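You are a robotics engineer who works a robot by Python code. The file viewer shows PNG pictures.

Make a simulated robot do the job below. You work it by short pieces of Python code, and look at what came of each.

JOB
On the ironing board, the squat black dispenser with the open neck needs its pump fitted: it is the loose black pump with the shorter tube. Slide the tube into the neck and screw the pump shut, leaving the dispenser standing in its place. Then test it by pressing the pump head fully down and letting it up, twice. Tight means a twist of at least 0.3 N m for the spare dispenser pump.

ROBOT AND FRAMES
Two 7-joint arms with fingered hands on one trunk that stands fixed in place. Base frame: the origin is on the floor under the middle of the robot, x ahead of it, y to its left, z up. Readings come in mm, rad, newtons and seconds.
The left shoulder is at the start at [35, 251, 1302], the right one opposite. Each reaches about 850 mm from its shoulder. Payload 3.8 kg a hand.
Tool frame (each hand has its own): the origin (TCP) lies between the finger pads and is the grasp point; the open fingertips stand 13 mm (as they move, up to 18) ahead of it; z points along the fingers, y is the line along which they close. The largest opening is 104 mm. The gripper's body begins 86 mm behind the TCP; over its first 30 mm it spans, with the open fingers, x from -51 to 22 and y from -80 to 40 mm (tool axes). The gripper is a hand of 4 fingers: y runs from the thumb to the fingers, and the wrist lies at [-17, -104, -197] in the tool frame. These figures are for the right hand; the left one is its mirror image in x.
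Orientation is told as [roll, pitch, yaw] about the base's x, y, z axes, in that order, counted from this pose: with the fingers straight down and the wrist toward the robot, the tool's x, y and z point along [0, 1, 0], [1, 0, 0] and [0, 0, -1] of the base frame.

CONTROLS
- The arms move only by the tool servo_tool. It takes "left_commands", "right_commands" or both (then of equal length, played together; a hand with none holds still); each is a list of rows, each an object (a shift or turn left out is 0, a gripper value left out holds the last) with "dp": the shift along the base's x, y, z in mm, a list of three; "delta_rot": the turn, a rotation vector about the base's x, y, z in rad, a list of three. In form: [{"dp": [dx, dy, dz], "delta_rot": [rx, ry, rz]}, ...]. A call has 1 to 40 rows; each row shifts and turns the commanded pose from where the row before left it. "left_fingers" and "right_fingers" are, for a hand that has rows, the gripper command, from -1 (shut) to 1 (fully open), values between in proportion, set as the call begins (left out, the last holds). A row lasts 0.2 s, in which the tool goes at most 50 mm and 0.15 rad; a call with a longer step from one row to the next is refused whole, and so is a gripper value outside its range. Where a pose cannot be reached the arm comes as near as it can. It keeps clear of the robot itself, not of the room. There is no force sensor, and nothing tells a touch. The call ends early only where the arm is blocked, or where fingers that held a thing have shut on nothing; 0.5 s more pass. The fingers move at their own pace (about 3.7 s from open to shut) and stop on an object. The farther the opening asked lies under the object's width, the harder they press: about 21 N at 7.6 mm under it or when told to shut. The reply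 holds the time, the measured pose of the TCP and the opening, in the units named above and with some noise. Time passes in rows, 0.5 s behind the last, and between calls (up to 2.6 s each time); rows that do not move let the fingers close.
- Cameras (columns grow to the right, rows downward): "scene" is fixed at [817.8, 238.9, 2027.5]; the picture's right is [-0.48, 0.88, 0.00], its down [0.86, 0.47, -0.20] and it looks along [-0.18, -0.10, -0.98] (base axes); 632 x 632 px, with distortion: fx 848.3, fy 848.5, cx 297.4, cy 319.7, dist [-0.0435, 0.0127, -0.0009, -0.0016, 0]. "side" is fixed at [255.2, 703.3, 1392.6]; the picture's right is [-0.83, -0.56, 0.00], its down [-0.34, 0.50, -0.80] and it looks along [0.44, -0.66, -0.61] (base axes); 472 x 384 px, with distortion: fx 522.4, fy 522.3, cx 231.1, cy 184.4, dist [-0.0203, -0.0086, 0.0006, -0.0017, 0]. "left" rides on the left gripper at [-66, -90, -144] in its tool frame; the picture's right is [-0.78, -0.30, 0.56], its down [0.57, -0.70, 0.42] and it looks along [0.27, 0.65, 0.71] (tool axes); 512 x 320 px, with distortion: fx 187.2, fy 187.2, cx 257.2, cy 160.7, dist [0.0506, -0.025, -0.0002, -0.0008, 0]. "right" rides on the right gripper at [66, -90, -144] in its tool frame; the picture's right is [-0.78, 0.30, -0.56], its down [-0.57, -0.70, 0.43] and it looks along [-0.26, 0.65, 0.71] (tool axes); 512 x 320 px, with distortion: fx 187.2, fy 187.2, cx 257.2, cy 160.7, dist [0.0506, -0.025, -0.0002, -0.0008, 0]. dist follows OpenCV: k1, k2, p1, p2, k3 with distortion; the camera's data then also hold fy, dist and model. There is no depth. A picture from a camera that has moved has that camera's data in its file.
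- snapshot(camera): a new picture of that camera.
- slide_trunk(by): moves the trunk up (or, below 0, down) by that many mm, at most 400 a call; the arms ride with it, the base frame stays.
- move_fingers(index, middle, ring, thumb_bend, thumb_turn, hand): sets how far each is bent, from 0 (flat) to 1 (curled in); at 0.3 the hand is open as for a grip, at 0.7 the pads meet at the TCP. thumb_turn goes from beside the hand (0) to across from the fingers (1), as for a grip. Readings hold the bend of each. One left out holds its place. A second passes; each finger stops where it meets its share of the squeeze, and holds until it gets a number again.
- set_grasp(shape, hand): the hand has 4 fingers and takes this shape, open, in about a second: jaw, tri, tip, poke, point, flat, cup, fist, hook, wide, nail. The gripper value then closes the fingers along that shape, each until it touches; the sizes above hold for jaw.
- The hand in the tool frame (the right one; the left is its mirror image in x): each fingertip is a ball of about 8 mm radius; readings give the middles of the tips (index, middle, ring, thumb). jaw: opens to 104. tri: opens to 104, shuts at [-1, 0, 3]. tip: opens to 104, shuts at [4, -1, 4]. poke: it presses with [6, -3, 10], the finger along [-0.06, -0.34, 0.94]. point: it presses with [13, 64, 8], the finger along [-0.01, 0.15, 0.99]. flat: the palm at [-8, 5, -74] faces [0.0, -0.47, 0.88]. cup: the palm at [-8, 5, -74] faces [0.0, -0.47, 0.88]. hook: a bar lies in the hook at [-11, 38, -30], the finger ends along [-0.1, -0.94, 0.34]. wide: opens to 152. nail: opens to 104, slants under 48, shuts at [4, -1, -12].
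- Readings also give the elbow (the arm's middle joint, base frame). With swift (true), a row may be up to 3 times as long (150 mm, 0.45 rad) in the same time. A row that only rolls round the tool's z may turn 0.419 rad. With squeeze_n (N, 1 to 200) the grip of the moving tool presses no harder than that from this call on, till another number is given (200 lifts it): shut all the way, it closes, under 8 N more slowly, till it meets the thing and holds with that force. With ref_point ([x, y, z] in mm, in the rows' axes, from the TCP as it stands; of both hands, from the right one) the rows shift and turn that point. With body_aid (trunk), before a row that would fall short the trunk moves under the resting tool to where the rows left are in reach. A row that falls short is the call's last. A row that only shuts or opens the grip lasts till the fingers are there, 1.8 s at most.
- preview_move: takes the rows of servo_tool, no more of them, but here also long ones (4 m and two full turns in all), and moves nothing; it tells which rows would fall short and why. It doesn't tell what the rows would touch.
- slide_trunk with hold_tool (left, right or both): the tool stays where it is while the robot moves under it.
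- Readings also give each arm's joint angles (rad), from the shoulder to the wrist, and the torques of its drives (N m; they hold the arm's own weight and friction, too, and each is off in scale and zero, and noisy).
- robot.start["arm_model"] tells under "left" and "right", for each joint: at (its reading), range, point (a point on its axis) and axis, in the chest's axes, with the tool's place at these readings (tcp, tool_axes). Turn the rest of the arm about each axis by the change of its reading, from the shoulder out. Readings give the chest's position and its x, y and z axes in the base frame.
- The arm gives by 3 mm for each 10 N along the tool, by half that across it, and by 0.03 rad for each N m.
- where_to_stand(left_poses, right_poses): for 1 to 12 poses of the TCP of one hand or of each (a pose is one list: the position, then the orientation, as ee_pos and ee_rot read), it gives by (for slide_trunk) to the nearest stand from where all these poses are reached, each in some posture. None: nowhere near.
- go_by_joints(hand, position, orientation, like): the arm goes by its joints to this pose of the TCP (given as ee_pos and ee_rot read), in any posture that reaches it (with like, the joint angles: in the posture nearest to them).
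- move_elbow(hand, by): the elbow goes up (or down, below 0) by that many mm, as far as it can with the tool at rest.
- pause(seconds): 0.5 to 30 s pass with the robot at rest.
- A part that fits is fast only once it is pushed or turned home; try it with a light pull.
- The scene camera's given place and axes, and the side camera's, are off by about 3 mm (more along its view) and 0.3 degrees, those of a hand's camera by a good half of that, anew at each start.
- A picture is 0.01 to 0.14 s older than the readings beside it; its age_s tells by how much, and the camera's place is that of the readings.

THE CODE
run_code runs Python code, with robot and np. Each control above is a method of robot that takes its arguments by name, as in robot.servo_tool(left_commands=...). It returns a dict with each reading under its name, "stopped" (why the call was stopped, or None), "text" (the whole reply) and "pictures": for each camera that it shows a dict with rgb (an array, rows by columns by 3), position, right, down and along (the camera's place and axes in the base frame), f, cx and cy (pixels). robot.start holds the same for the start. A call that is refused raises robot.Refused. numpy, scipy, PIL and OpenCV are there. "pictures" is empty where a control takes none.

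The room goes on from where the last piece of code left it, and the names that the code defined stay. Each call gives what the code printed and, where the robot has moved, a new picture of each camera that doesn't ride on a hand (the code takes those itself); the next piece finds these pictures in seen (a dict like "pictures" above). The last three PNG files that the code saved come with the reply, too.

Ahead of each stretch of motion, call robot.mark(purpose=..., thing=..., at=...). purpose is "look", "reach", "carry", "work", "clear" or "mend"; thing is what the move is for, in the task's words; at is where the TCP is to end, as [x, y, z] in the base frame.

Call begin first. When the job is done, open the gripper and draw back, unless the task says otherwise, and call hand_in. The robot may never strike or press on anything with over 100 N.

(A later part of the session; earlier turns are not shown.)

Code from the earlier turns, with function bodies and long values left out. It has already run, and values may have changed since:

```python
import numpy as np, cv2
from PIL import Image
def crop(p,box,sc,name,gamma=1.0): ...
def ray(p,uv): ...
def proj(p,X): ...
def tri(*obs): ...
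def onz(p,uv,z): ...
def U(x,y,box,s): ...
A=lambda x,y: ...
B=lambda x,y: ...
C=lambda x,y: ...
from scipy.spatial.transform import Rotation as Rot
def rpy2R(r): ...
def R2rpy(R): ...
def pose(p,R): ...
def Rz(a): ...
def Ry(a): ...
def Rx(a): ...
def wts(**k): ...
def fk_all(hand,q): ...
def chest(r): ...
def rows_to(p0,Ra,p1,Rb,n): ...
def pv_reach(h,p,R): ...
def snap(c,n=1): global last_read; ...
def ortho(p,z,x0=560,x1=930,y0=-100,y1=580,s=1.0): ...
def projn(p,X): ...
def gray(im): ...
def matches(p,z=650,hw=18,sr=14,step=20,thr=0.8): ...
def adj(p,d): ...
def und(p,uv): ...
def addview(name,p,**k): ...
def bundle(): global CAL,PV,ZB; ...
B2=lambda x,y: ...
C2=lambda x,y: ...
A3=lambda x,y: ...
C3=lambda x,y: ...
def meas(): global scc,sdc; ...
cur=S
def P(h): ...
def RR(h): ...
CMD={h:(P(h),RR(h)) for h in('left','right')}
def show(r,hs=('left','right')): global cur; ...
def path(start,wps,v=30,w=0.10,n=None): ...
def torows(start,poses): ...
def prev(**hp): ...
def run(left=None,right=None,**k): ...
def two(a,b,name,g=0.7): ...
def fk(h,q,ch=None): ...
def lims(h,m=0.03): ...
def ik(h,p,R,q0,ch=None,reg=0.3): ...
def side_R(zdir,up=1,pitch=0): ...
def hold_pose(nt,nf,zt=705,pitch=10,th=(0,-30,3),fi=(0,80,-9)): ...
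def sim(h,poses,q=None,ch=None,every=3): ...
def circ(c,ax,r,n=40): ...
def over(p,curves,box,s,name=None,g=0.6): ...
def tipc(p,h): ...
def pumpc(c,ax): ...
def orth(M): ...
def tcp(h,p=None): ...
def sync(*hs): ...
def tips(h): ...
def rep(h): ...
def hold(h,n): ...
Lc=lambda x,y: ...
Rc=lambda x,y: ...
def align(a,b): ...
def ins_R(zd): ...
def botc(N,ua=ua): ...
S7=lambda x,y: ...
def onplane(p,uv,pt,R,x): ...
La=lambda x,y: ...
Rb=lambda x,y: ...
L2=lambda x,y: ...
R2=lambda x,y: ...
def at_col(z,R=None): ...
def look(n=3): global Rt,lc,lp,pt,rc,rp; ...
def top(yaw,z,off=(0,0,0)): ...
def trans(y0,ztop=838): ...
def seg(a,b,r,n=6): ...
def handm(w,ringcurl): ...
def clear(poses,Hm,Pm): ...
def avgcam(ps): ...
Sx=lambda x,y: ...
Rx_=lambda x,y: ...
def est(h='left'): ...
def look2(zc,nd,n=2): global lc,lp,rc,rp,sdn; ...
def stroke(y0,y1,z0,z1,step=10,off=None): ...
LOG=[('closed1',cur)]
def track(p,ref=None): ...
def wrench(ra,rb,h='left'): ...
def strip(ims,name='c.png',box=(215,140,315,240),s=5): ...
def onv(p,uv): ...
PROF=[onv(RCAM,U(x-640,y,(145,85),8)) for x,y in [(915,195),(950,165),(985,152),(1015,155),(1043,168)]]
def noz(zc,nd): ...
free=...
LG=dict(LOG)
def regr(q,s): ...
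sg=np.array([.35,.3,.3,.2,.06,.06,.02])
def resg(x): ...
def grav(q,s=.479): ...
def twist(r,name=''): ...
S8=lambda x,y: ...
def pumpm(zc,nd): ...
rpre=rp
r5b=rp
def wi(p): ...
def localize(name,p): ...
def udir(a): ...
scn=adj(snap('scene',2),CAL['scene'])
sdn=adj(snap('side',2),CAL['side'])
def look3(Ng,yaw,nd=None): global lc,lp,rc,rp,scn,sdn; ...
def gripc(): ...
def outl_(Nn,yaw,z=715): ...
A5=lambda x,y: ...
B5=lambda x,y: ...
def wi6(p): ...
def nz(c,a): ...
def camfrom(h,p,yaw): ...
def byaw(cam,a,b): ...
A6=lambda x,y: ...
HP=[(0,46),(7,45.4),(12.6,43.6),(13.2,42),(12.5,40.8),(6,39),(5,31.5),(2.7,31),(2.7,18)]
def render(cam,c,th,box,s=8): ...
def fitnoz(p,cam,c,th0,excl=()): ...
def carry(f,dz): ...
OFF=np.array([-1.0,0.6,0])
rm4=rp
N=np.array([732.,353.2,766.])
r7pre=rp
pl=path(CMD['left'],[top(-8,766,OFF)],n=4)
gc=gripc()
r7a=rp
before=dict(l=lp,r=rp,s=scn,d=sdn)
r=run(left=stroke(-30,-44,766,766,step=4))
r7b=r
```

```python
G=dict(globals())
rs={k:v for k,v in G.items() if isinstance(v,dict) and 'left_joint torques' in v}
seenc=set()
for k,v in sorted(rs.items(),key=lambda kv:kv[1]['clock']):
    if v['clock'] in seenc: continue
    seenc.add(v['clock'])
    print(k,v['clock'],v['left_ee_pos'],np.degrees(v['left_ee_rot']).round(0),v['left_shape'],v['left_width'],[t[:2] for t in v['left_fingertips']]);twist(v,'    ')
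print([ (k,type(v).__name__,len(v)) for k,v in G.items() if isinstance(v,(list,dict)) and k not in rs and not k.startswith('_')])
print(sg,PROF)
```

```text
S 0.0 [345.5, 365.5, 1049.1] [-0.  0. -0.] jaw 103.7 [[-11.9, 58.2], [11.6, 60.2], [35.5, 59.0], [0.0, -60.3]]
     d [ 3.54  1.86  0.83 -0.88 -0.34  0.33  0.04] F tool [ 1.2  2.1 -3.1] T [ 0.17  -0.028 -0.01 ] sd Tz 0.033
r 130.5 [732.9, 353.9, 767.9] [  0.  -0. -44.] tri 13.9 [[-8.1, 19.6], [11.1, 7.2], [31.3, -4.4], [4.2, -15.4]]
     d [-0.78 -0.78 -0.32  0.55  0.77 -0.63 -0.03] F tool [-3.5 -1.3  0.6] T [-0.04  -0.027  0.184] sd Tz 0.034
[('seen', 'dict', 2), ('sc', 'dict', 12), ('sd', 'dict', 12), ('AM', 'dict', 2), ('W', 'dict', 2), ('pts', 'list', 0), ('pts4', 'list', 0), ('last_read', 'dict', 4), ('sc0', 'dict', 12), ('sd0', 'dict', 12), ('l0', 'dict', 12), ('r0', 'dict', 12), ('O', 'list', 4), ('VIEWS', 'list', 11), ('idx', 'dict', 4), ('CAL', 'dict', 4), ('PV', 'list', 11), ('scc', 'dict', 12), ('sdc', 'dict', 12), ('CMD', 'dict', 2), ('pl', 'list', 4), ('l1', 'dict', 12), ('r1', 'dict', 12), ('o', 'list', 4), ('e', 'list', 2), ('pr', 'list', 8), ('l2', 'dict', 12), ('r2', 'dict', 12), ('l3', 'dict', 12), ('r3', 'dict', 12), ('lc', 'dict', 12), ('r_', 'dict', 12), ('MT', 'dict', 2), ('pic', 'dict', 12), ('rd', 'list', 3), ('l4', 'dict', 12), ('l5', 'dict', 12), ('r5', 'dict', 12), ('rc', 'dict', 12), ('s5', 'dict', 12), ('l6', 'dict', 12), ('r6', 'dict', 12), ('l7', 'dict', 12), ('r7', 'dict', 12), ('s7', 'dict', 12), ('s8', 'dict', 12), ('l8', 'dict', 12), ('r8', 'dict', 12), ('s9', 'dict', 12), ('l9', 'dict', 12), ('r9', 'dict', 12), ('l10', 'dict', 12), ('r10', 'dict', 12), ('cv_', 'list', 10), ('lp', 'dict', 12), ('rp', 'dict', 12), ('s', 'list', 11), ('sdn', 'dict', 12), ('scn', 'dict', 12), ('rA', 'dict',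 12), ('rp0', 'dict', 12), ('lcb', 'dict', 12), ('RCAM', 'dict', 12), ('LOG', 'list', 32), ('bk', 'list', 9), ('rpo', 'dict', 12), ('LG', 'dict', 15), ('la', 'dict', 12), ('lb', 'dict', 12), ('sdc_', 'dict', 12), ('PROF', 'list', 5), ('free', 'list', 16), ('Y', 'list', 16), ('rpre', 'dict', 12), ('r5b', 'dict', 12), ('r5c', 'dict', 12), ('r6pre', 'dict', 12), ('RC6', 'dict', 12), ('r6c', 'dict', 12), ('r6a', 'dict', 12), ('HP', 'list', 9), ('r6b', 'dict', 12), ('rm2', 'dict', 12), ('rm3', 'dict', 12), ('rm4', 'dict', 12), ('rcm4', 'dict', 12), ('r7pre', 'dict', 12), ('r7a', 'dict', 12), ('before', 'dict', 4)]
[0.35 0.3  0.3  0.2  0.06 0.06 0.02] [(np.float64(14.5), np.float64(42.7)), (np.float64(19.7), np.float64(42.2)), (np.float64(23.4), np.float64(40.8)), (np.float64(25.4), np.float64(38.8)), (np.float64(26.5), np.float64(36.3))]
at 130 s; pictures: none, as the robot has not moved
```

```python
LG['7b']=r7b
for k,v in sorted(LG.items(),key=lambda kv:kv[1]['clock']):
    print(k,v['clock'],v['left_ee_pos'],np.degrees(v['left_ee_rot'][2]).round(0),v['left_shape'],v['left_width'],[t[:2] for t in v['left_fingertips']],'R',[t[1] for t in v['right_fingertips']]);twist(v,'    ')
print(type(LOG[0]), len(LOG[0]))
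print(str(LOG[0])[:400]); print(str(free[0])[:300]);print(HP)
```

```text
closed1 47.9 [716.8, 352.4, 770.5] 48.0 tri 26.6 [[-7.9, 18.7], [10.7, 19.7], [30.4, -6.9], [0.2, -22.3]] R [62.0, 60.5, 58.3, -49.1]
     d [ 0.07  0.18  0.3   0.64  0.14  0.08 -0.04] F tool [-0.1 -1.  -0.4] T [-0.018 -0.016  0.053] sd Tz 0.033
end1 51.7 [715.0, 356.5, 769.2] -101.0 tri 23.2 [[-8.4, 18.1], [10.9, 19.5], [29.9, -4.5], [0.1, -20.8]] R [63.5, 60.5, 58.3, -49.1]
     d [-0.86  0.27 -1.82 -0.56 -1.09  0.79 -0.2 ] F tool [ 4.  -2.9  3.8] T [ 0.133 -0.012 -0.012] sd Tz 0.032
open1 52.6 [716.4, 356.0, 768.6] -100.0 jaw 96.2 [[-12.4, 57.4], [10.9, 57.2], [34.0, 55.1], [-0.5, -57.4]] R [61.8, 60.5, 58.3, -49.5]
     d [ 0.58  0.37 -0.01  0.45  0.04  0.06  0.02] F tool [ 0.1 -0.1 -1. ] T [ 0.037  0.004 -0.025] sd Tz 0.032
pre2 55.5 [716.3, 353.8, 769.1] 48.0 jaw 42.0 [[-8.6, 27.1], [11.4, 28.8], [32.6, 29.2], [-0.3, -30.4]] R [61.8, 60.5, 58.3, -49.5]
     d [-0.35 -0.21  0.07  0.11  0.01  0.02 -0.03] F tool [-0.1 -0.1  0.3] T [-0.022  0.004  0.03 ] sd Tz 0.033
closed2 57.2 [716.3, 353.5, 769.1] 48.0 jaw 21.2 [[-8.2, 18.1], [10.4, 20.4], [30.6, 13.2], [-1.0, -19.8]] R [61.8, 60.5, 58.3, -49.3]
     d [-0.1  -0.23 -0.35  0.35  0.06  0.02 -0.02] F tool [-0.1 -0.4  0.4] T [-0.047  0.003  0.015] sd Tz 0.033
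end2 61.0 [716.6, 355.5, 768.1] -101.0 jaw 20.7 [[-8.2, 18.1], [11.0, 18.8], [30.6, 13.2], [-1.4, -20.5]] R [62.4, 60.5, 58.3, -49.3]
     d [ 0.01 -0.71 -1.01  0.05 -0.48  0.66 -0.15] F tool [ 3.2 -0.7  1.7] T [ 0.137 -0.012  0.02 ] sd Tz 0.032
pre3 65.5 [715.4, 352.9, 768.0] 48.0 jaw 47.6 [[-9.8, 32.3], [11.0, 32.0], [31.3, 32.2], [0.1, -33.1]] R [62.0, 60.5, 58.3, -48.9]
     d [ 0.58 -0.27 -0.18 -0.19 -0.08 -0.06  0.  ] F tool [ 0.2  0.1 -0.6] T [-0.007  0.011 -0.013] sd Tz 0.033
closed3 67.3 [716.1, 352.8, 767.2] 48.0 jaw 19.9 [[-8.4, 17.5], [10.6, 20.1], [29.4, 11.6], [0.5, -20.5]] R [62.0, 60.5, 58.3, -48.9]
     d [ 0.29 -0.54  0.5   0.14  0.26 -0.03 -0.05] F tool [ 0.2 -1.5 -0.9] T [0.037 0.003 0.032] sd Tz 0.033
mid3 69.6 [715.5, 352.8, 766.3] -26.0 jaw 20.2 [[-8.4, 17.5], [11.2, 18.8], [29.4, 11.6], [-1.7, -19.4]] R [62.0, 60.5, 58.3, -48.9]
     d [-0.46  0.24  0.39  0.25 -0.06  0.   -0.03] F tool [ 0.1 -0.1  0.1] T [-0.021  0.009  0.02 ] sd Tz 0.034
end3 72.1 [716.1, 354.2, 767.3] -100.0 jaw 20.2 [[-8.4, 17.5], [11.2, 18.8], [29.4, 11.6], [-1.7, -19.4]] R [63.5, 60.5, 58.3, -49.2]
     d [-0.18 -1.09 -0.63  0.24 -0.28  0.74 -0.11] F tool [3.3 0.4 1.8] T [ 0.119 -0.009 -0.021] sd Tz 0.032
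pre4 76.8 [716.2, 351.4, 766.2] 52.0 jaw 76.8 [[-11.2, 45.0], [10.6, 45.7], [32.9, 44.9], [0.4, -47.0]] R [61.8, 60.5, 58.3, -49.5]
     d [-0.15 -0.1   0.41  0.25  0.06  0.15  0.02] F tool [-0.6 -0.4 -0.1] T [ 0.003 -0.008 -0.   ] sd Tz 0.033
closed4 79.0 [715.4, 353.2, 765.6] 52.0 jaw 23.9 [[-8.1, 20.3], [10.9, 22.0], [30.3, 12.7], [0.6, -22.6]] R [61.8, 60.5, 58.3, -49.1]
     d [ 0.31 -0.06  0.3   0.48  0.61 -0.05 -0.01] F tool [ 0.5 -2.7 -0.5] T [ 0.091 -0.017 -0.039] sd Tz 0.033
4a 81.2 [714.9, 353.4, 765.2] 2.0 jaw 20.4 [[-8.1, 18.3], [11.0, 20.5], [30.3, 12.7], [-0.6, -20.1]] R [61.8, 60.5, 58.3, -48.3]
     d [-0.23  0.8   0.5   0.04 -0.02 -0.04 -0.1 ] F tool [ 0.7 -0.6 -0.5] T [-0.022 -0.018  0.102] sd Tz 0.034
4b 83.2 [714.6, 354.5, 765.9] -48.0 jaw 20.4 [[-8.1, 18.3], [10.7, 18.8], [30.3, 12.7], [-2.8, -18.4]] R [61.8, 60.5, 58.3, -48.3]
     d [ 0.18 -0.18  0.76  0.6   0.11 -0.18 -0.13] F tool [-0.6 -0.6 -0.9] T [0.043 0.018 0.179] sd Tz 0.034
4c 84.7 [714.7, 355.0, 766.2] -65.0 jaw 20.8 [[-8.2, 18.6], [10.7, 18.8], [30.3, 12.7], [-2.8, -18.4]] R [61.8, 60.5, 56.8, -48.8]
     d [ 0.6   0.24  0.63  0.72  0.05 -0.05 -0.2 ] F tool [ 0.1 -0.3 -1.3] T [0.039 0.019 0.24 ] sd Tz 0.033
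7b 130.5 [732.9, 353.9, 767.9] -44.0 tri 13.9 [[-8.1, 19.6], [11.1, 7.2], [31.3, -4.4], [4.2, -15.4]] R [77.2, 75.2, 66.0, -31.2]
     d [-0.78 -0.78 -0.32  0.55  0.77 -0.63 -0.03] F tool [-3.5 -1.3  0.6] T [-0.04  -0.027  0.184] sd Tz 0.034
<class 'tuple'> 2
('closed1', {'stopped': None, 'text': "clock: 47.9\nleft_ee_pos: [716.8, 352.4, 770.5]\nleft_ee_rot: [0.0, 0.005, 0.834]\nleft_width: 26.6\nleft_shape: tri\nleft_bend: [0.62, 0.61, 0.96, 0.59, 1.0]\nleft_fingertips: [[-7.9, 18.7, 4.4], [10.7, 19.7, 4.5], [30.4, -6.9, -55.0], [0.2, -22.3, 2.0]]\nleft_joint angles: [2.253, 0.883, -1.421, 1.702, 1.059, -1.855, 1.494]\nleft_joint torques: [13.11, -1.4
([-0.264, 0.913, 0.398, 2.515, 0.836, -1.525, 0.525], [3.57, 8.36, 7.11, 2.2, -0.43, 0.59, 0.05], 0.0413)
[(0, 46), (7, 45.4), (12.6, 43.6), (13.2, 42), (12.5, 40.8), (6, 39), (5, 31.5), (2.7, 31), (2.7, 18)]
at 130 s; pictures: none, as the robot has not moved
```

```python
LOG.append(('7b',r7b))
for k,v in LOG[14:]:
    print(k,v['clock'],v['left_ee_pos'],np.degrees(v['left_ee_rot']).round(0),v['left_shape'],v['left_width'],[t[:2] for t in v['left_fingertips']],v['left_bend'][4],'R',[t[1] for t in v['right_fingertips']]);twist(v,'    ')
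names=['rpre','r5b','r5c','r6pre','r6a','r6b','rm4','r7pre','r7a','rp']
T=[]
for n_ in names:
    im=globals()[n_]['rgb'][85:265,140:320];im=(255*(im/255.)**.5).astype(np.uint8);im=cv2.resize(im,None,fx=2.2,fy=2.2,interpolation=cv2.INTER_CUBIC);cv2.putText(im,n_,(5,380),0,.8,(255,0,0),2);T.append(im)
Image.fromarray(np.vstack([np.hstack(T[:5]),np.hstack(T[5:])])).save('a.png')
```

```text
4c 84.7 [714.7, 355.0, 766.2] [ -0.  -0. -65.] jaw 20.8 [[-8.2, 18.6], [10.7, 18.8], [30.3, 12.7], [-2.8, -18.4]] 0.99 R [61.8, 60.5, 56.8, -48.8]
     d [ 0.6   0.24  0.63  0.72  0.05 -0.05 -0.2 ] F tool [ 0.1 -0.3 -1.3] T [0.039 0.019 0.24 ] sd Tz 0.033
4d 86.2 [712.6, 355.3, 765.6] [  0.  -0. -81.] jaw 20.2 [[-7.8, 14.0], [11.5, 21.2], [30.3, 12.7], [-0.5, -16.2]] 1.0 R [63.0, 59.9, 56.8, -48.6]
     d [-0.51 -0.32  0.12 -0.3  -0.88  0.76 -0.35] F tool [ 5.1 -0.5  1.7] T [0.119 0.005 0.172] sd Tz 0.033
open4 87.1 [713.8, 356.7, 764.4] [  0.  -0. -81.] tri 96.5 [[-11.7, 56.6], [10.7, 57.2], [30.2, -8.3], [1.0, -55.7]] 0.98 R [61.2, 60.7, 58.4, -48.1]
     d [ 0.48 -0.34 -0.    0.12  0.09 -0.   -0.04] F tool [ 0.   0.3 -0.5] T [ 0.026 -0.001  0.059] sd Tz 0.033
pre5 89.4 [715.2, 354.0, 767.0] [-0.  0. -8.] tri 41.4 [[-8.7, 27.8], [11.3, 28.8], [29.7, -6.7], [0.5, -29.4]] 1.0 R [61.2, 60.7, 58.4, -49.8]
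     d [ 0.13 -0.57  0.65  0.69  0.27 -0.12 -0.05] F tool [-0.9 -1.7 -1. ] T [0.005 0.02  0.072] sd Tz 0.034
closed5 92.3 [714.8, 353.7, 766.8] [-0.  0. -8.] tri 21.2 [[-8.1, 17.3], [11.1, 19.9], [30.8, -4.0], [-0.3, -20.6]] 1.0 R [61.2, 60.7, 58.4, -49.0]
     d [ 0.21 -0.13  0.12  0.73  0.23 -0.27  0.03] F tool [-0.7 -2.1 -0.6] T [-0.015  0.025 -0.052] sd Tz 0.034
5a 94.2 [715.3, 355.4, 766.0] [ -0.  -0. -31.] tri 21.7 [[-8.7, 18.8], [10.3, 17.4], [30.8, -4.0], [-5.2, -18.9]] 0.98 R [61.2, 60.7, 57.0, -49.2]
     d [-0.8  -0.85 -0.05  1.36  1.07 -0.43 -0.14] F tool [-4.  -1.9  0.3] T [-0.046 -0.023  0.335] sd Tz 0.034
5b 95.9 [713.8, 354.0, 767.6] [  0.  -0. -45.] tri 21.1 [[-8.6, 17.1], [11.3, 19.3], [30.8, -4.0], [-1.2, -19.2]] 1.0 R [61.2, 60.7, 57.0, -48.7]
     d [-0.75  0.44 -0.23  0.28 -0.25 -0.16 -0.34] F tool [ 1.1 -0.5  1.2] T [-0.004  0.013  0.341] sd Tz 0.034
5c 97.4 [713.9, 357.9, 767.7] [  0.   0. -58.] tri 21.4 [[-8.1, 12.1], [11.8, 20.8], [30.8, -4.0], [6.2, -20.3]] 1.0 R [59.2, 55.6, 51.6, -29.6]
     d [-0.96 -3.25 -1.15  1.23  1.19  0.21 -0.11] F tool [-2.8  5.1  2.4] T [-0.084 -0.026  0.33 ] sd Tz 0.033
m0 98.8 [713.6, 354.6, 765.9] [ -0.   0. -58.] tri 21.3 [[-8.1, 13.7], [11.8, 20.8], [30.8, -4.0], [3.5, -19.3]] 1.0 R [79.2, 88.7, 83.4, -67.6]
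     d [ 0.45  0.18  0.38  0.13 -0.    0.02  0.  ] F tool [ 0.  -0.3 -0.9] T [ 0.016  0.007 -0.003] sd Tz 0.033
m1 101.1 [707.7, 341.1, 767.8] [ -0.   0. -27.] tri 20.3 [[-8.2, 13.9], [11.8, 20.8], [30.8, -4.0], [0.4, -18.1]] 1.0 R [83.1, 88.8, 83.4, -65.7]
     d [ 0.15  0.55  1.07  0.44  0.15 -0.02 -0.02] F tool [-0.5 -1.4 -1.6] T [-0.044  0.003  0.041] sd Tz 0.034
pre6 105.9 [707.4, 347.0, 767.7] [  0.   0. -11.] tri 47.0 [[-10.5, 31.2], [11.5, 31.2], [30.5, -6.9], [0.2, -31.1]] 1.0 R [52.2, 55.6, 52.5, -62.8]
     d [ 0.12  0.09  0.5   0.31 -0.01 -0.11  0.  ] F tool [ 0.  -1.  -0.8] T [-0.013  0.017 -0.023] sd Tz 0.034
closed6 110.0 [704.1, 353.3, 765.5] [  0.   0. -11.] tri 22.4 [[-8.0, 16.4], [10.7, 18.3], [30.0, -4.9], [-1.2, -22.5]] 1.0 R [50.5, 50.2, 49.8, -61.0]
     d [ 0.07  0.25  0.26  0.31 -0.09 -0.08 -0.04] F tool [ 0.3 -0.6 -0.4] T [-0.026  0.018  0.016] sd Tz 0.034
6a 111.9 [704.9, 353.5, 767.2] [  0.   0. -32.] tri 20.9 [[-8.0, 16.4], [10.9, 16.8], [29.8, -4.0], [-3.3, -20.8]] 0.99 R [51.7, 52.0, 49.8, -59.3]
     d [-0.25 -1.27  0.33  0.49  0.4  -0.03 -0.15] F tool [-1.4  0.4 -0. ] T [ 0.035 -0.004  0.257] sd Tz 0.034
6b 113.2 [704.5, 355.1, 769.0] [  0.   0. -41.] tri 21.6 [[-8.0, 14.6], [11.1, 18.0], [29.8, -4.0], [1.9, -21.9]] 1.0 R [47.1, 47.6, 49.8, -55.3]
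     d [-0.58 -2.97 -0.53  1.1   0.77  0.45 -0.02] F tool [-2.6  4.4  1.8] T [ 0.021 -0.008  0.193] sd Tz 0.034
m2 114.6 [705.5, 353.0, 767.7] [  0.   0. -41.] tri 21.2 [[-7.1, 16.1], [10.5, 18.7], [29.8, -4.0], [1.5, -21.2]] 1.0 R [83.6, 84.6, 83.5, -53.8]
     d [-0.16  0.22  0.42  0.45  0.07 -0.03  0.05] F tool [-0.6 -0.3 -0.3] T [-0.01   0.014 -0.05 ] sd Tz 0.034
m3 117.0 [718.8, 347.9, 767.1] [ -0.   0. -22.] tri 21.2 [[-7.1, 16.1], [11.0, 18.1], [29.8, -4.0], [-1.4, -20.4]] 1.0 R [84.2, 92.0, 86.4, -56.8]
     d [-0.24  0.55  0.26  0.54 -0.09 -0.03  0.  ] F tool [ 0.1 -0.4 -0.1] T [-0.046  0.022 -0.027] sd Tz 0.034
closed7 127.0 [730.8, 354.4, 766.9] [-0.  0. -8.] tri 20.1 [[-7.7, 17.9], [10.8, 16.2], [31.3, -4.4], [-0.5, -20.8]] 1.0 R [77.2, 75.2, 70.1, -32.5]
     d [-0.15  0.14  0.27  0.27 -0.18 -0.05 -0.01] F tool [ 0.4 -0.1 -0.1] T [-0.027  0.025 -0.024] sd Tz 0.034
7a 128.8 [732.1, 353.3, 767.6] [  0.   0. -30.] tri 20.9 [[-9.5, 19.8], [11.2, 14.3], [31.3, -4.4], [-5.2, -20.7]] 0.98 R [77.2, 75.2, 70.1, -32.5]
     d [-0.39 -1.49  0.51  1.19  0.87 -0.13 -0.1 ] F tool [-3.4 -0.5 -0.3] T [-0.004 -0.01   0.276] sd Tz 0.034
7b 130.5 [732.9, 353.9, 767.9] [  0.  -0. -44.] tri 13.9 [[-8.1, 19.6], [11.1, 7.2], [31.3, -4.4], [4.2, -15.4]] 1.0 R [77.2, 75.2, 66.0, -31.2]
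     d [-0.78 -0.78 -0.32  0.55  0.77 -0.63 -0.03] F tool [-3.5 -1.3  0.6] T [-0.04  -0.027  0.184] sd Tz 0.034
at 130 s; pictures: a.png
```

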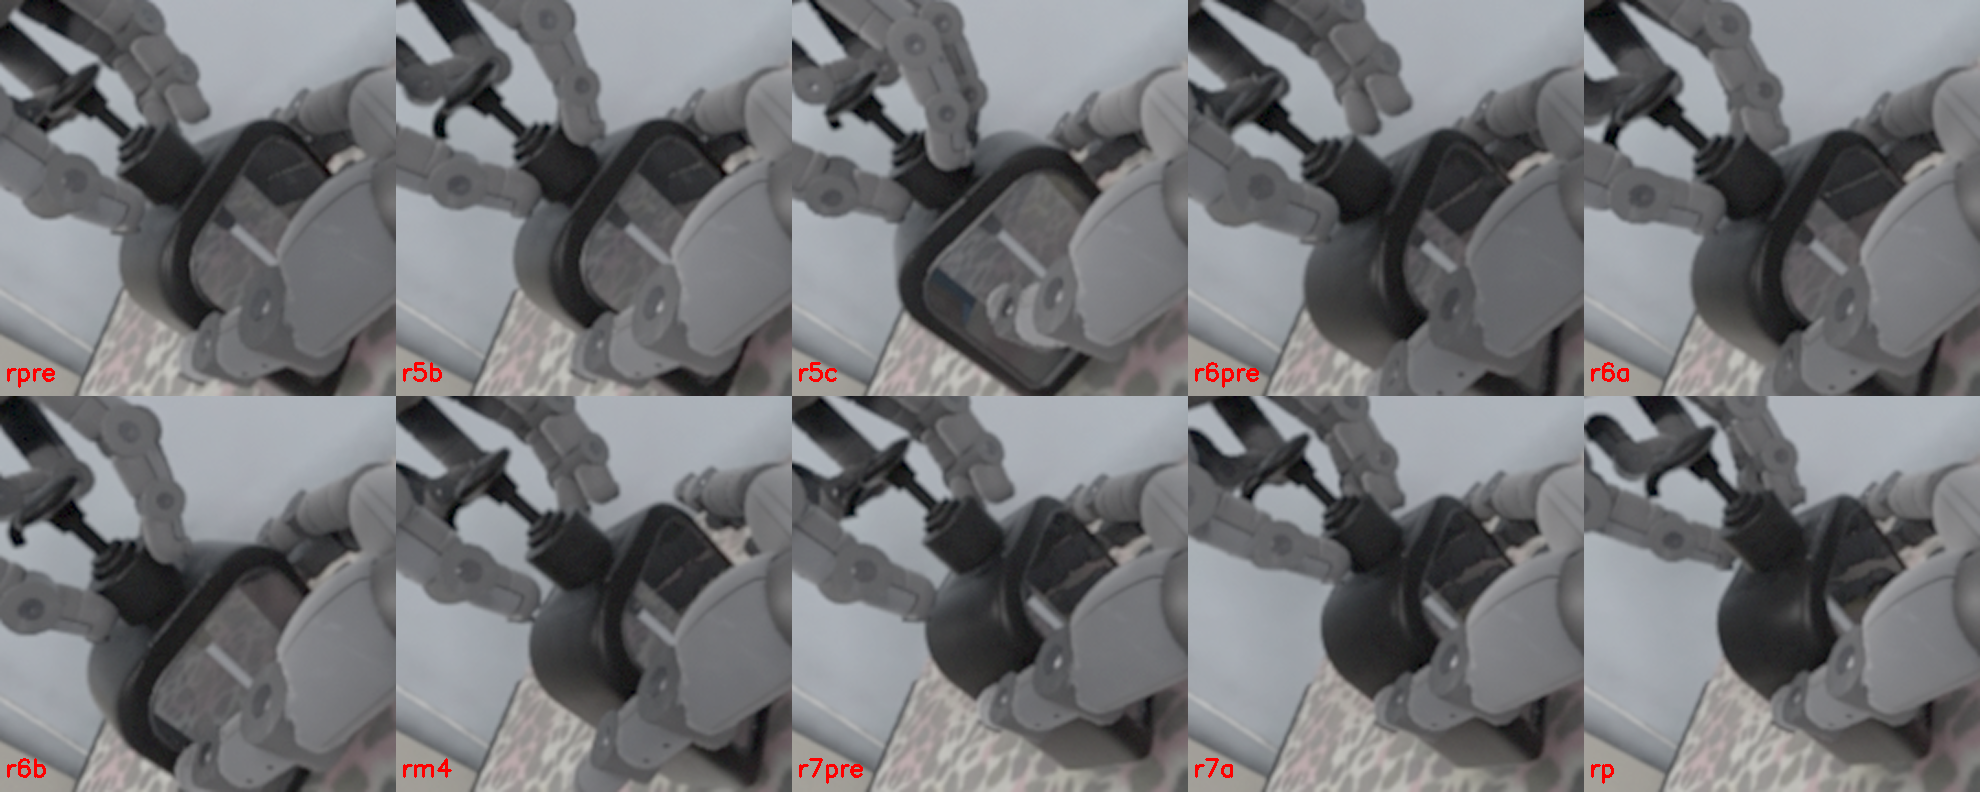

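```python
lp=snap('left',8);rp=snap('right',8);r7bp=rp
def crop(p,box,s,g=.5):
    im=p['rgb'][box[1]:box[3],box[0]:box[2]];im=(255*(im/255.)**g).astype(np.uint8);return cv2.resize(im,None,fx=s,fy=s,interpolation=cv2.INTER_CUBIC)
B=(135,90,225,170)
Image.fromarray(np.vstack([np.hstack([crop(p,B,7) for p in (rm4,r7pre,r7a)]),np.hstack([crop(p,B,7) for p in (rp,rpre,r5b)])])).save('a.png')
B=(205,135,305,250)
Image.fromarray(np.hstack([crop(p,B,9,.4) for p in (before['l'],lp)])).save('b.png')
```

```text
at 130 s; pictures: a.png, b.png
```

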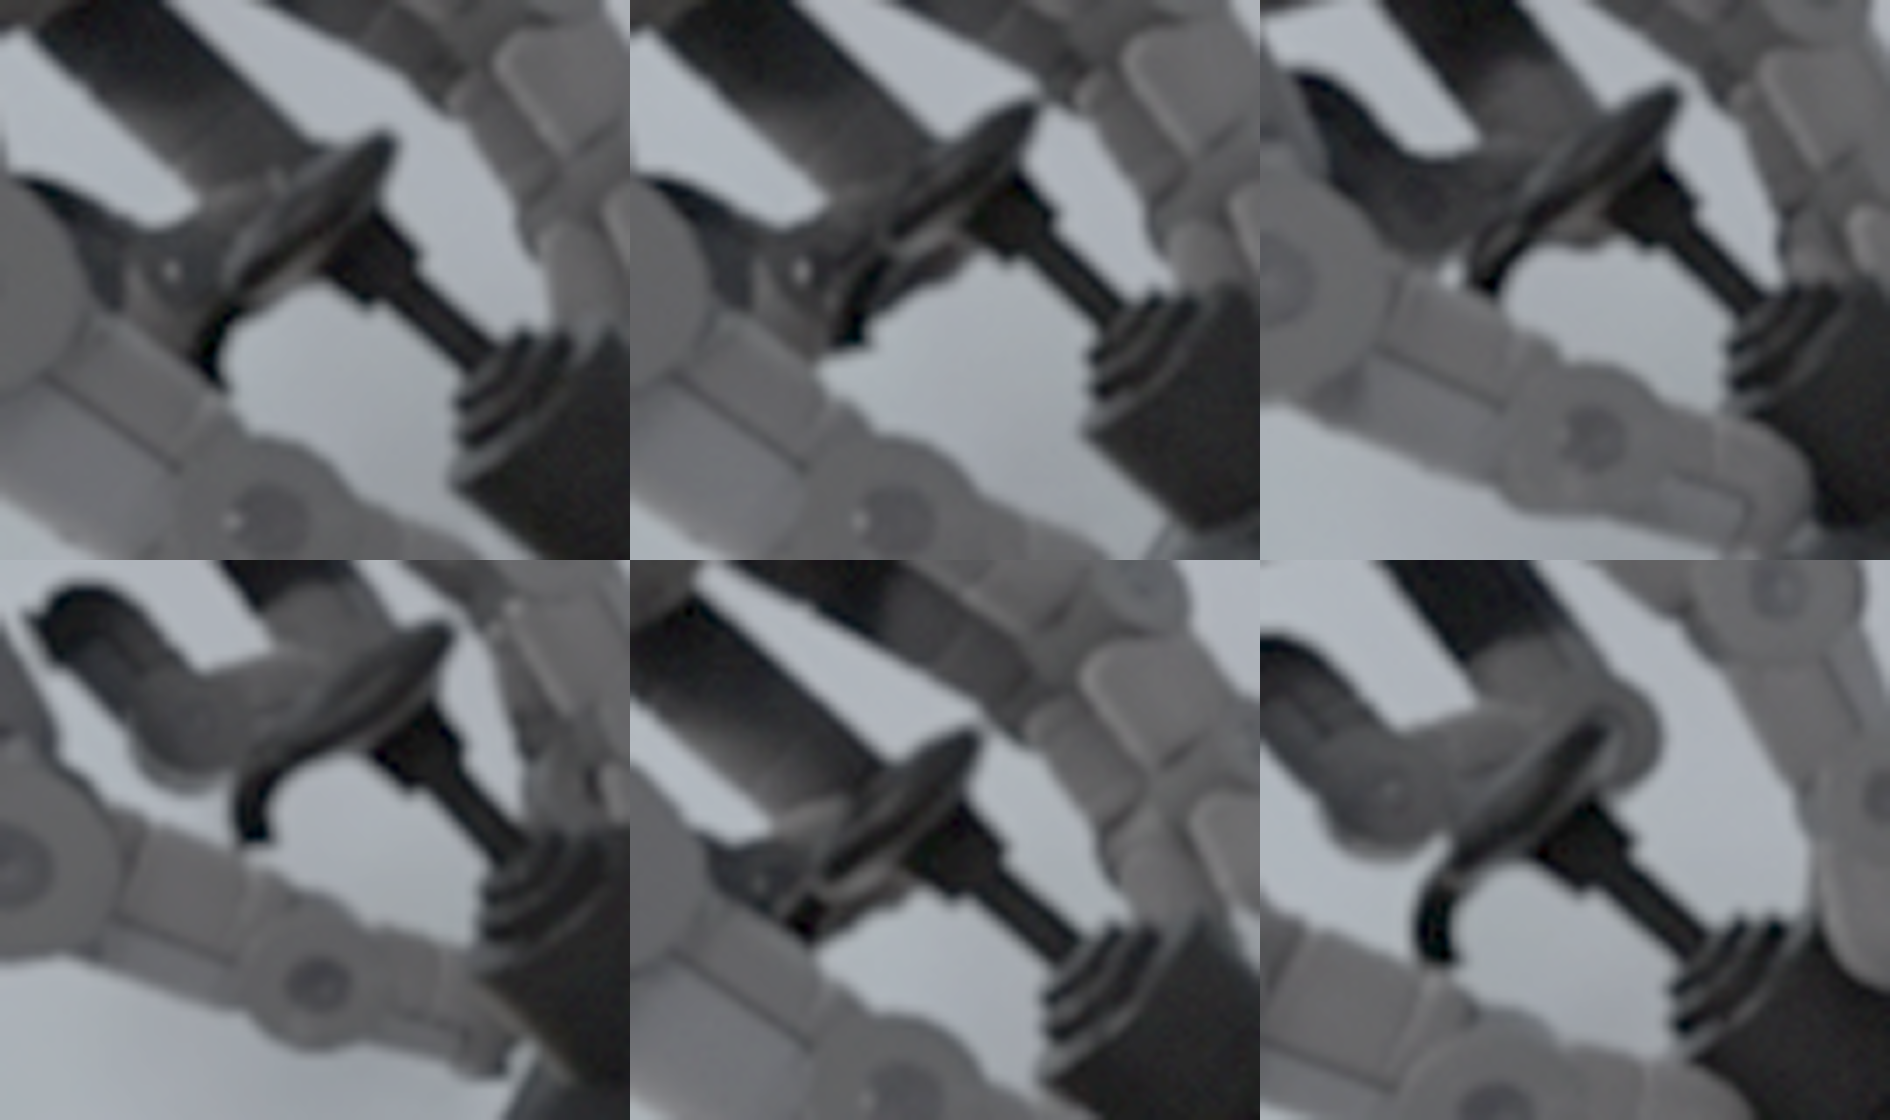

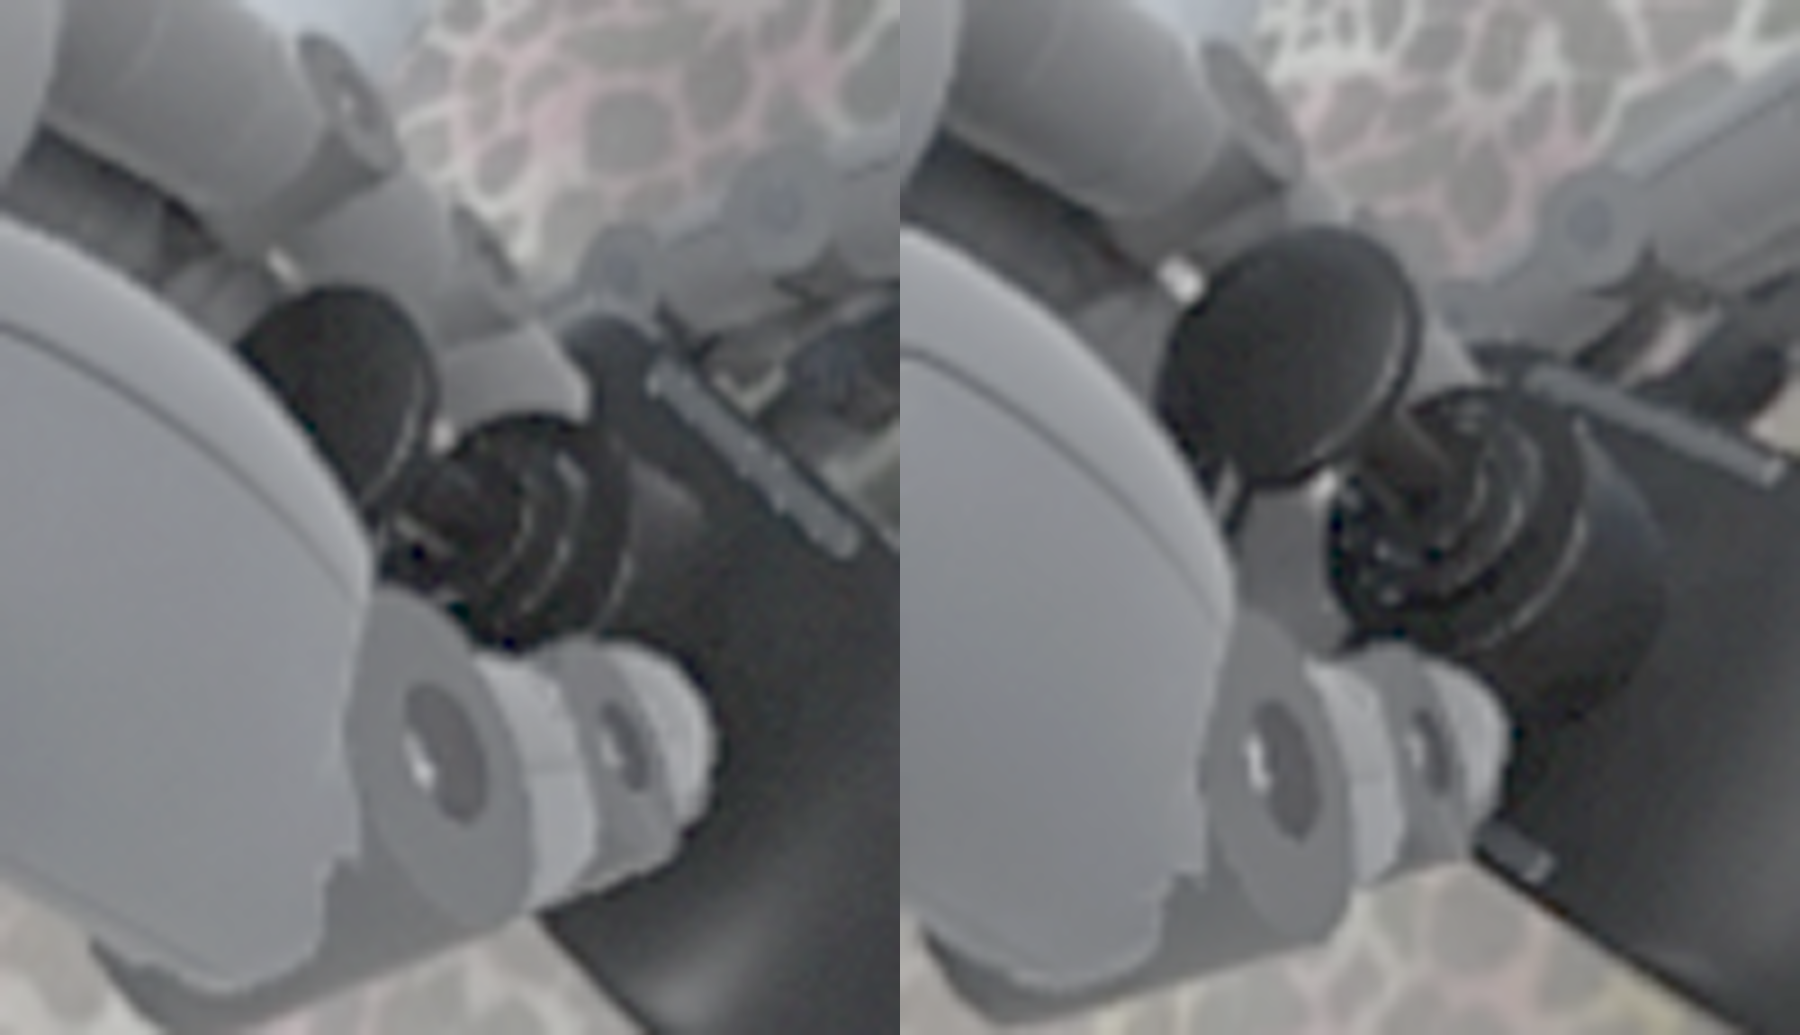

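```python
lc=localize('left',lp);rc=localize('right',rp)
BL=(205,135,305,250);BR=(135,90,225,170)
D,e=tri((lc,U(390,357,BL,9)),(rc,U(372,138,BR,7)));print('disc',D,e)
Sb,e=tri((lc,U(528,490,BL,9)),(rc,U(515,302,BR,7)));print('stem base',Sb,e)
ax=(D-Sb)/np.linalg.norm(D-Sb);print('axis',ax.round(3))
nzp=onz(lc,U(330,520,BL,9),D[2]+1.0);print(nzp,np.linalg.norm(nzp-D),np.degrees(np.arctan2(*(nzp-D)[[1,0]])))
p,R=tcp('left');print('disc in tool',(R.T@(D-p)).round(1),'stem',(R.T@(Sb-p)).round(1))
def tiltR(ax): 
    v=np.cross([0,0,1.],ax);return Rot.from_rotvec(v/max(np.linalg.norm(v),1e-9)*np.arccos(ax[2])).as_matrix()
def model(D,ax,yaw,nd):
    Rt=tiltR(ax);c0=np.array([0,0,759.7]);cv_=botc(np.array([0,0,766.]),udir(yaw))[2:]+[circ(c0+[0,0,z],[0,0,1],r) for r,z in [(14.2,-9.8),(14.2,9.8),(13.2,42)]]+[[c0+r*udir(nd)+[0,0,z] for r,z in PROF]]
    cv_+=[[a*udir(yaw)+s*23.2*udir(yaw+90)+[0,0,746.3] for a in(-22,22)] for s in(-1,1)]
    return [(np.array(c)-[0,0,801.7])@Rt.T+D for c in cv_]
cv_=model(D,ax,-14,105)
over(lc,cv_,(200,120,380,300),6,'a.png',.4);over(rc,cv_,(130,80,350,300),5,'b.png',.5);
```

```text
left 237 [ 0.5  1.1  0.2  0.9  0.9 -0.1] tcp [732.8 353.9 766.6]
right 81 [-0.4  0.2  0.5 -0.8  1.5  0.7] tcp [704.  350.6 706.7]
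disc [724.6 341.4 802.6] [0.1, 0.1]
stem base [724.8 345.1 777.6] [0.1, 0.1]
axis [-0.008 -0.146  0.989]
[723.2 356.5 803.6] 15.197697193983062 95.29704810459671
disc in tool [-14.5   2.5 -35. ] stem [-11.8  -0.2 -10. ]
at 130 s; pictures: a.png, b.png
```

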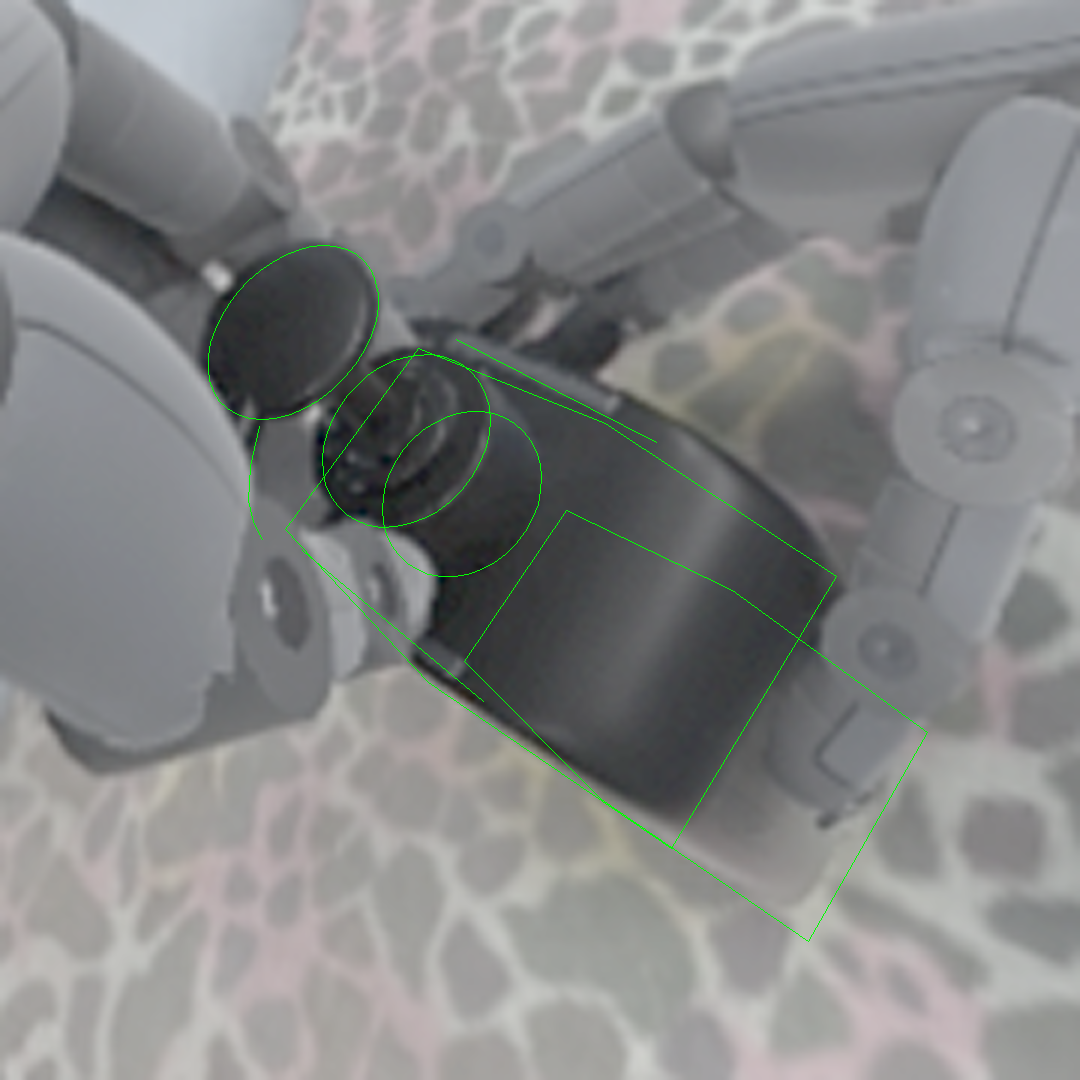

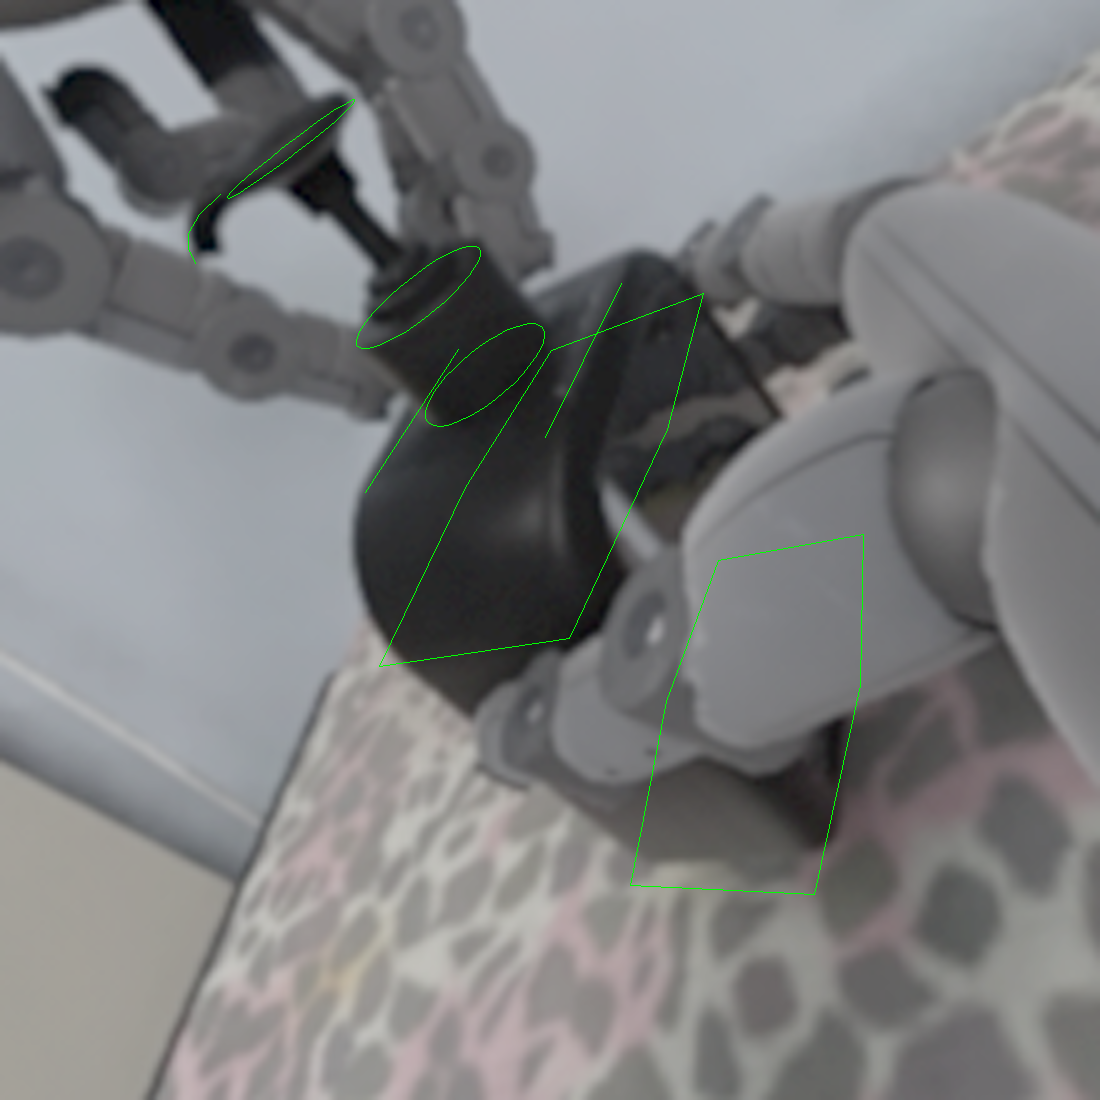

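```python
N=np.array([725.2,347.2,766.]);OFF=np.array([1.5,0,0])
goal=top(-55,766,OFF)
ps=hold('left',4)+path(CMD['left'],[goal],n=5)
for a in (-50,-55,-60,-65,-70): print(a,clear([top(a,766,OFF)],handm(24,True),np.array([np.r_[N[:2],759.7,0]+np.r_[r_*udir(95)+[0,0,z_],2.3] for r_,z_ in PROF])))
robot.mark(purpose='mend',thing='black pump with the shorter tube',at=goal[0].tolist())
r=run(left=ps,left_fingers=-0.1);LOG.append(('pre8',r));show(r,['right']);twist(r)
lp=snap('left',6);rp=snap('right',6);lc=localize('left',lp);rc=localize('right',rp);r8pre=rp
cv_=model(D,ax,-9,95)
over(lc,cv_,(200,120,380,300),6,'a.png',.4);over(rc,cv_,(130,80,350,300),5,'b.png',.5);
```

```text
-50 [7]
-55 [4]
-60 [2]
-65 [0]
-70 [-2]
t 133.6 stopped None
left [723.3, 347.2, 767.8] [  0.    0.1 -55.1] w 47.7 q [2.152, 0.979, -1.29, 1.309, 1.892, -1.389, -0.6] elbow [398.2, 500.1, 870.2] 
   bend [0.52, 0.52, 0.95, 0.52, 1.0] tips [[-9.8, 31.4, 4.2], [11.2, 31.2, 3.4], [30.1, -7.6, -53.9], [0.8, -32.0, 3.6]] tq [13.35, -1.67, 9.86, -0.04, 0.67, 0.44, 0.04]
chest [182.5, 3.6, 848.8] [0.4779, 0.0018, 0.8784] [0.0, 756.0]
  * left joints allow a turn about the tool's z of [0.873, -3.316]
left err [-0.7  0.9  1.8] [ 0.05  0.03 -0.12]
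t 133.6 stopped None
right [704.5, 350.9, 706.7] [ 79.    0.1 -16.8] w 95.3 q [1.796, -0.405, -1.621, 0.991, -0.113, -0.787, 2.998] elbow [468.5, -98.5, 764.1] 
   bend [0.16, 0.2, 0.24, 0.35, 0.97] tips [[13.4, 78.5, -7.8], [-10.4, 77.1, -0.2], [-35.6, 68.6, -2.4], [3.5, -31.8, 6.3]] tq [14.89, -4.02, 6.76, 2.27, -0.9, 0.04, -0.05]
chest [182.5, 3.6, 848.8] [0.4779, 0.0018, 0.8784] [0.0, 756.0]
  * left joints allow a turn about the tool's z of [0.873, -3.316]
 d [ 0.23 -0.58  0.34 -0.19  0.06 -0.09 -0.02] F tool [-0.2 -0.1 -0.5] T [ 0.042 -0.006  0.042] sd Tz 0.034
left 237 [-0.9  0.2  0.6  0.5 -0.1  0.3] tcp [723.8 346.4 765.9]
right 53 [-0.3  1.   0.4 -1.1  1.7  0.9] tcp [705.3 350.5 706.5]
at 134 s; pictures: scene, side, a.png, b.png
```

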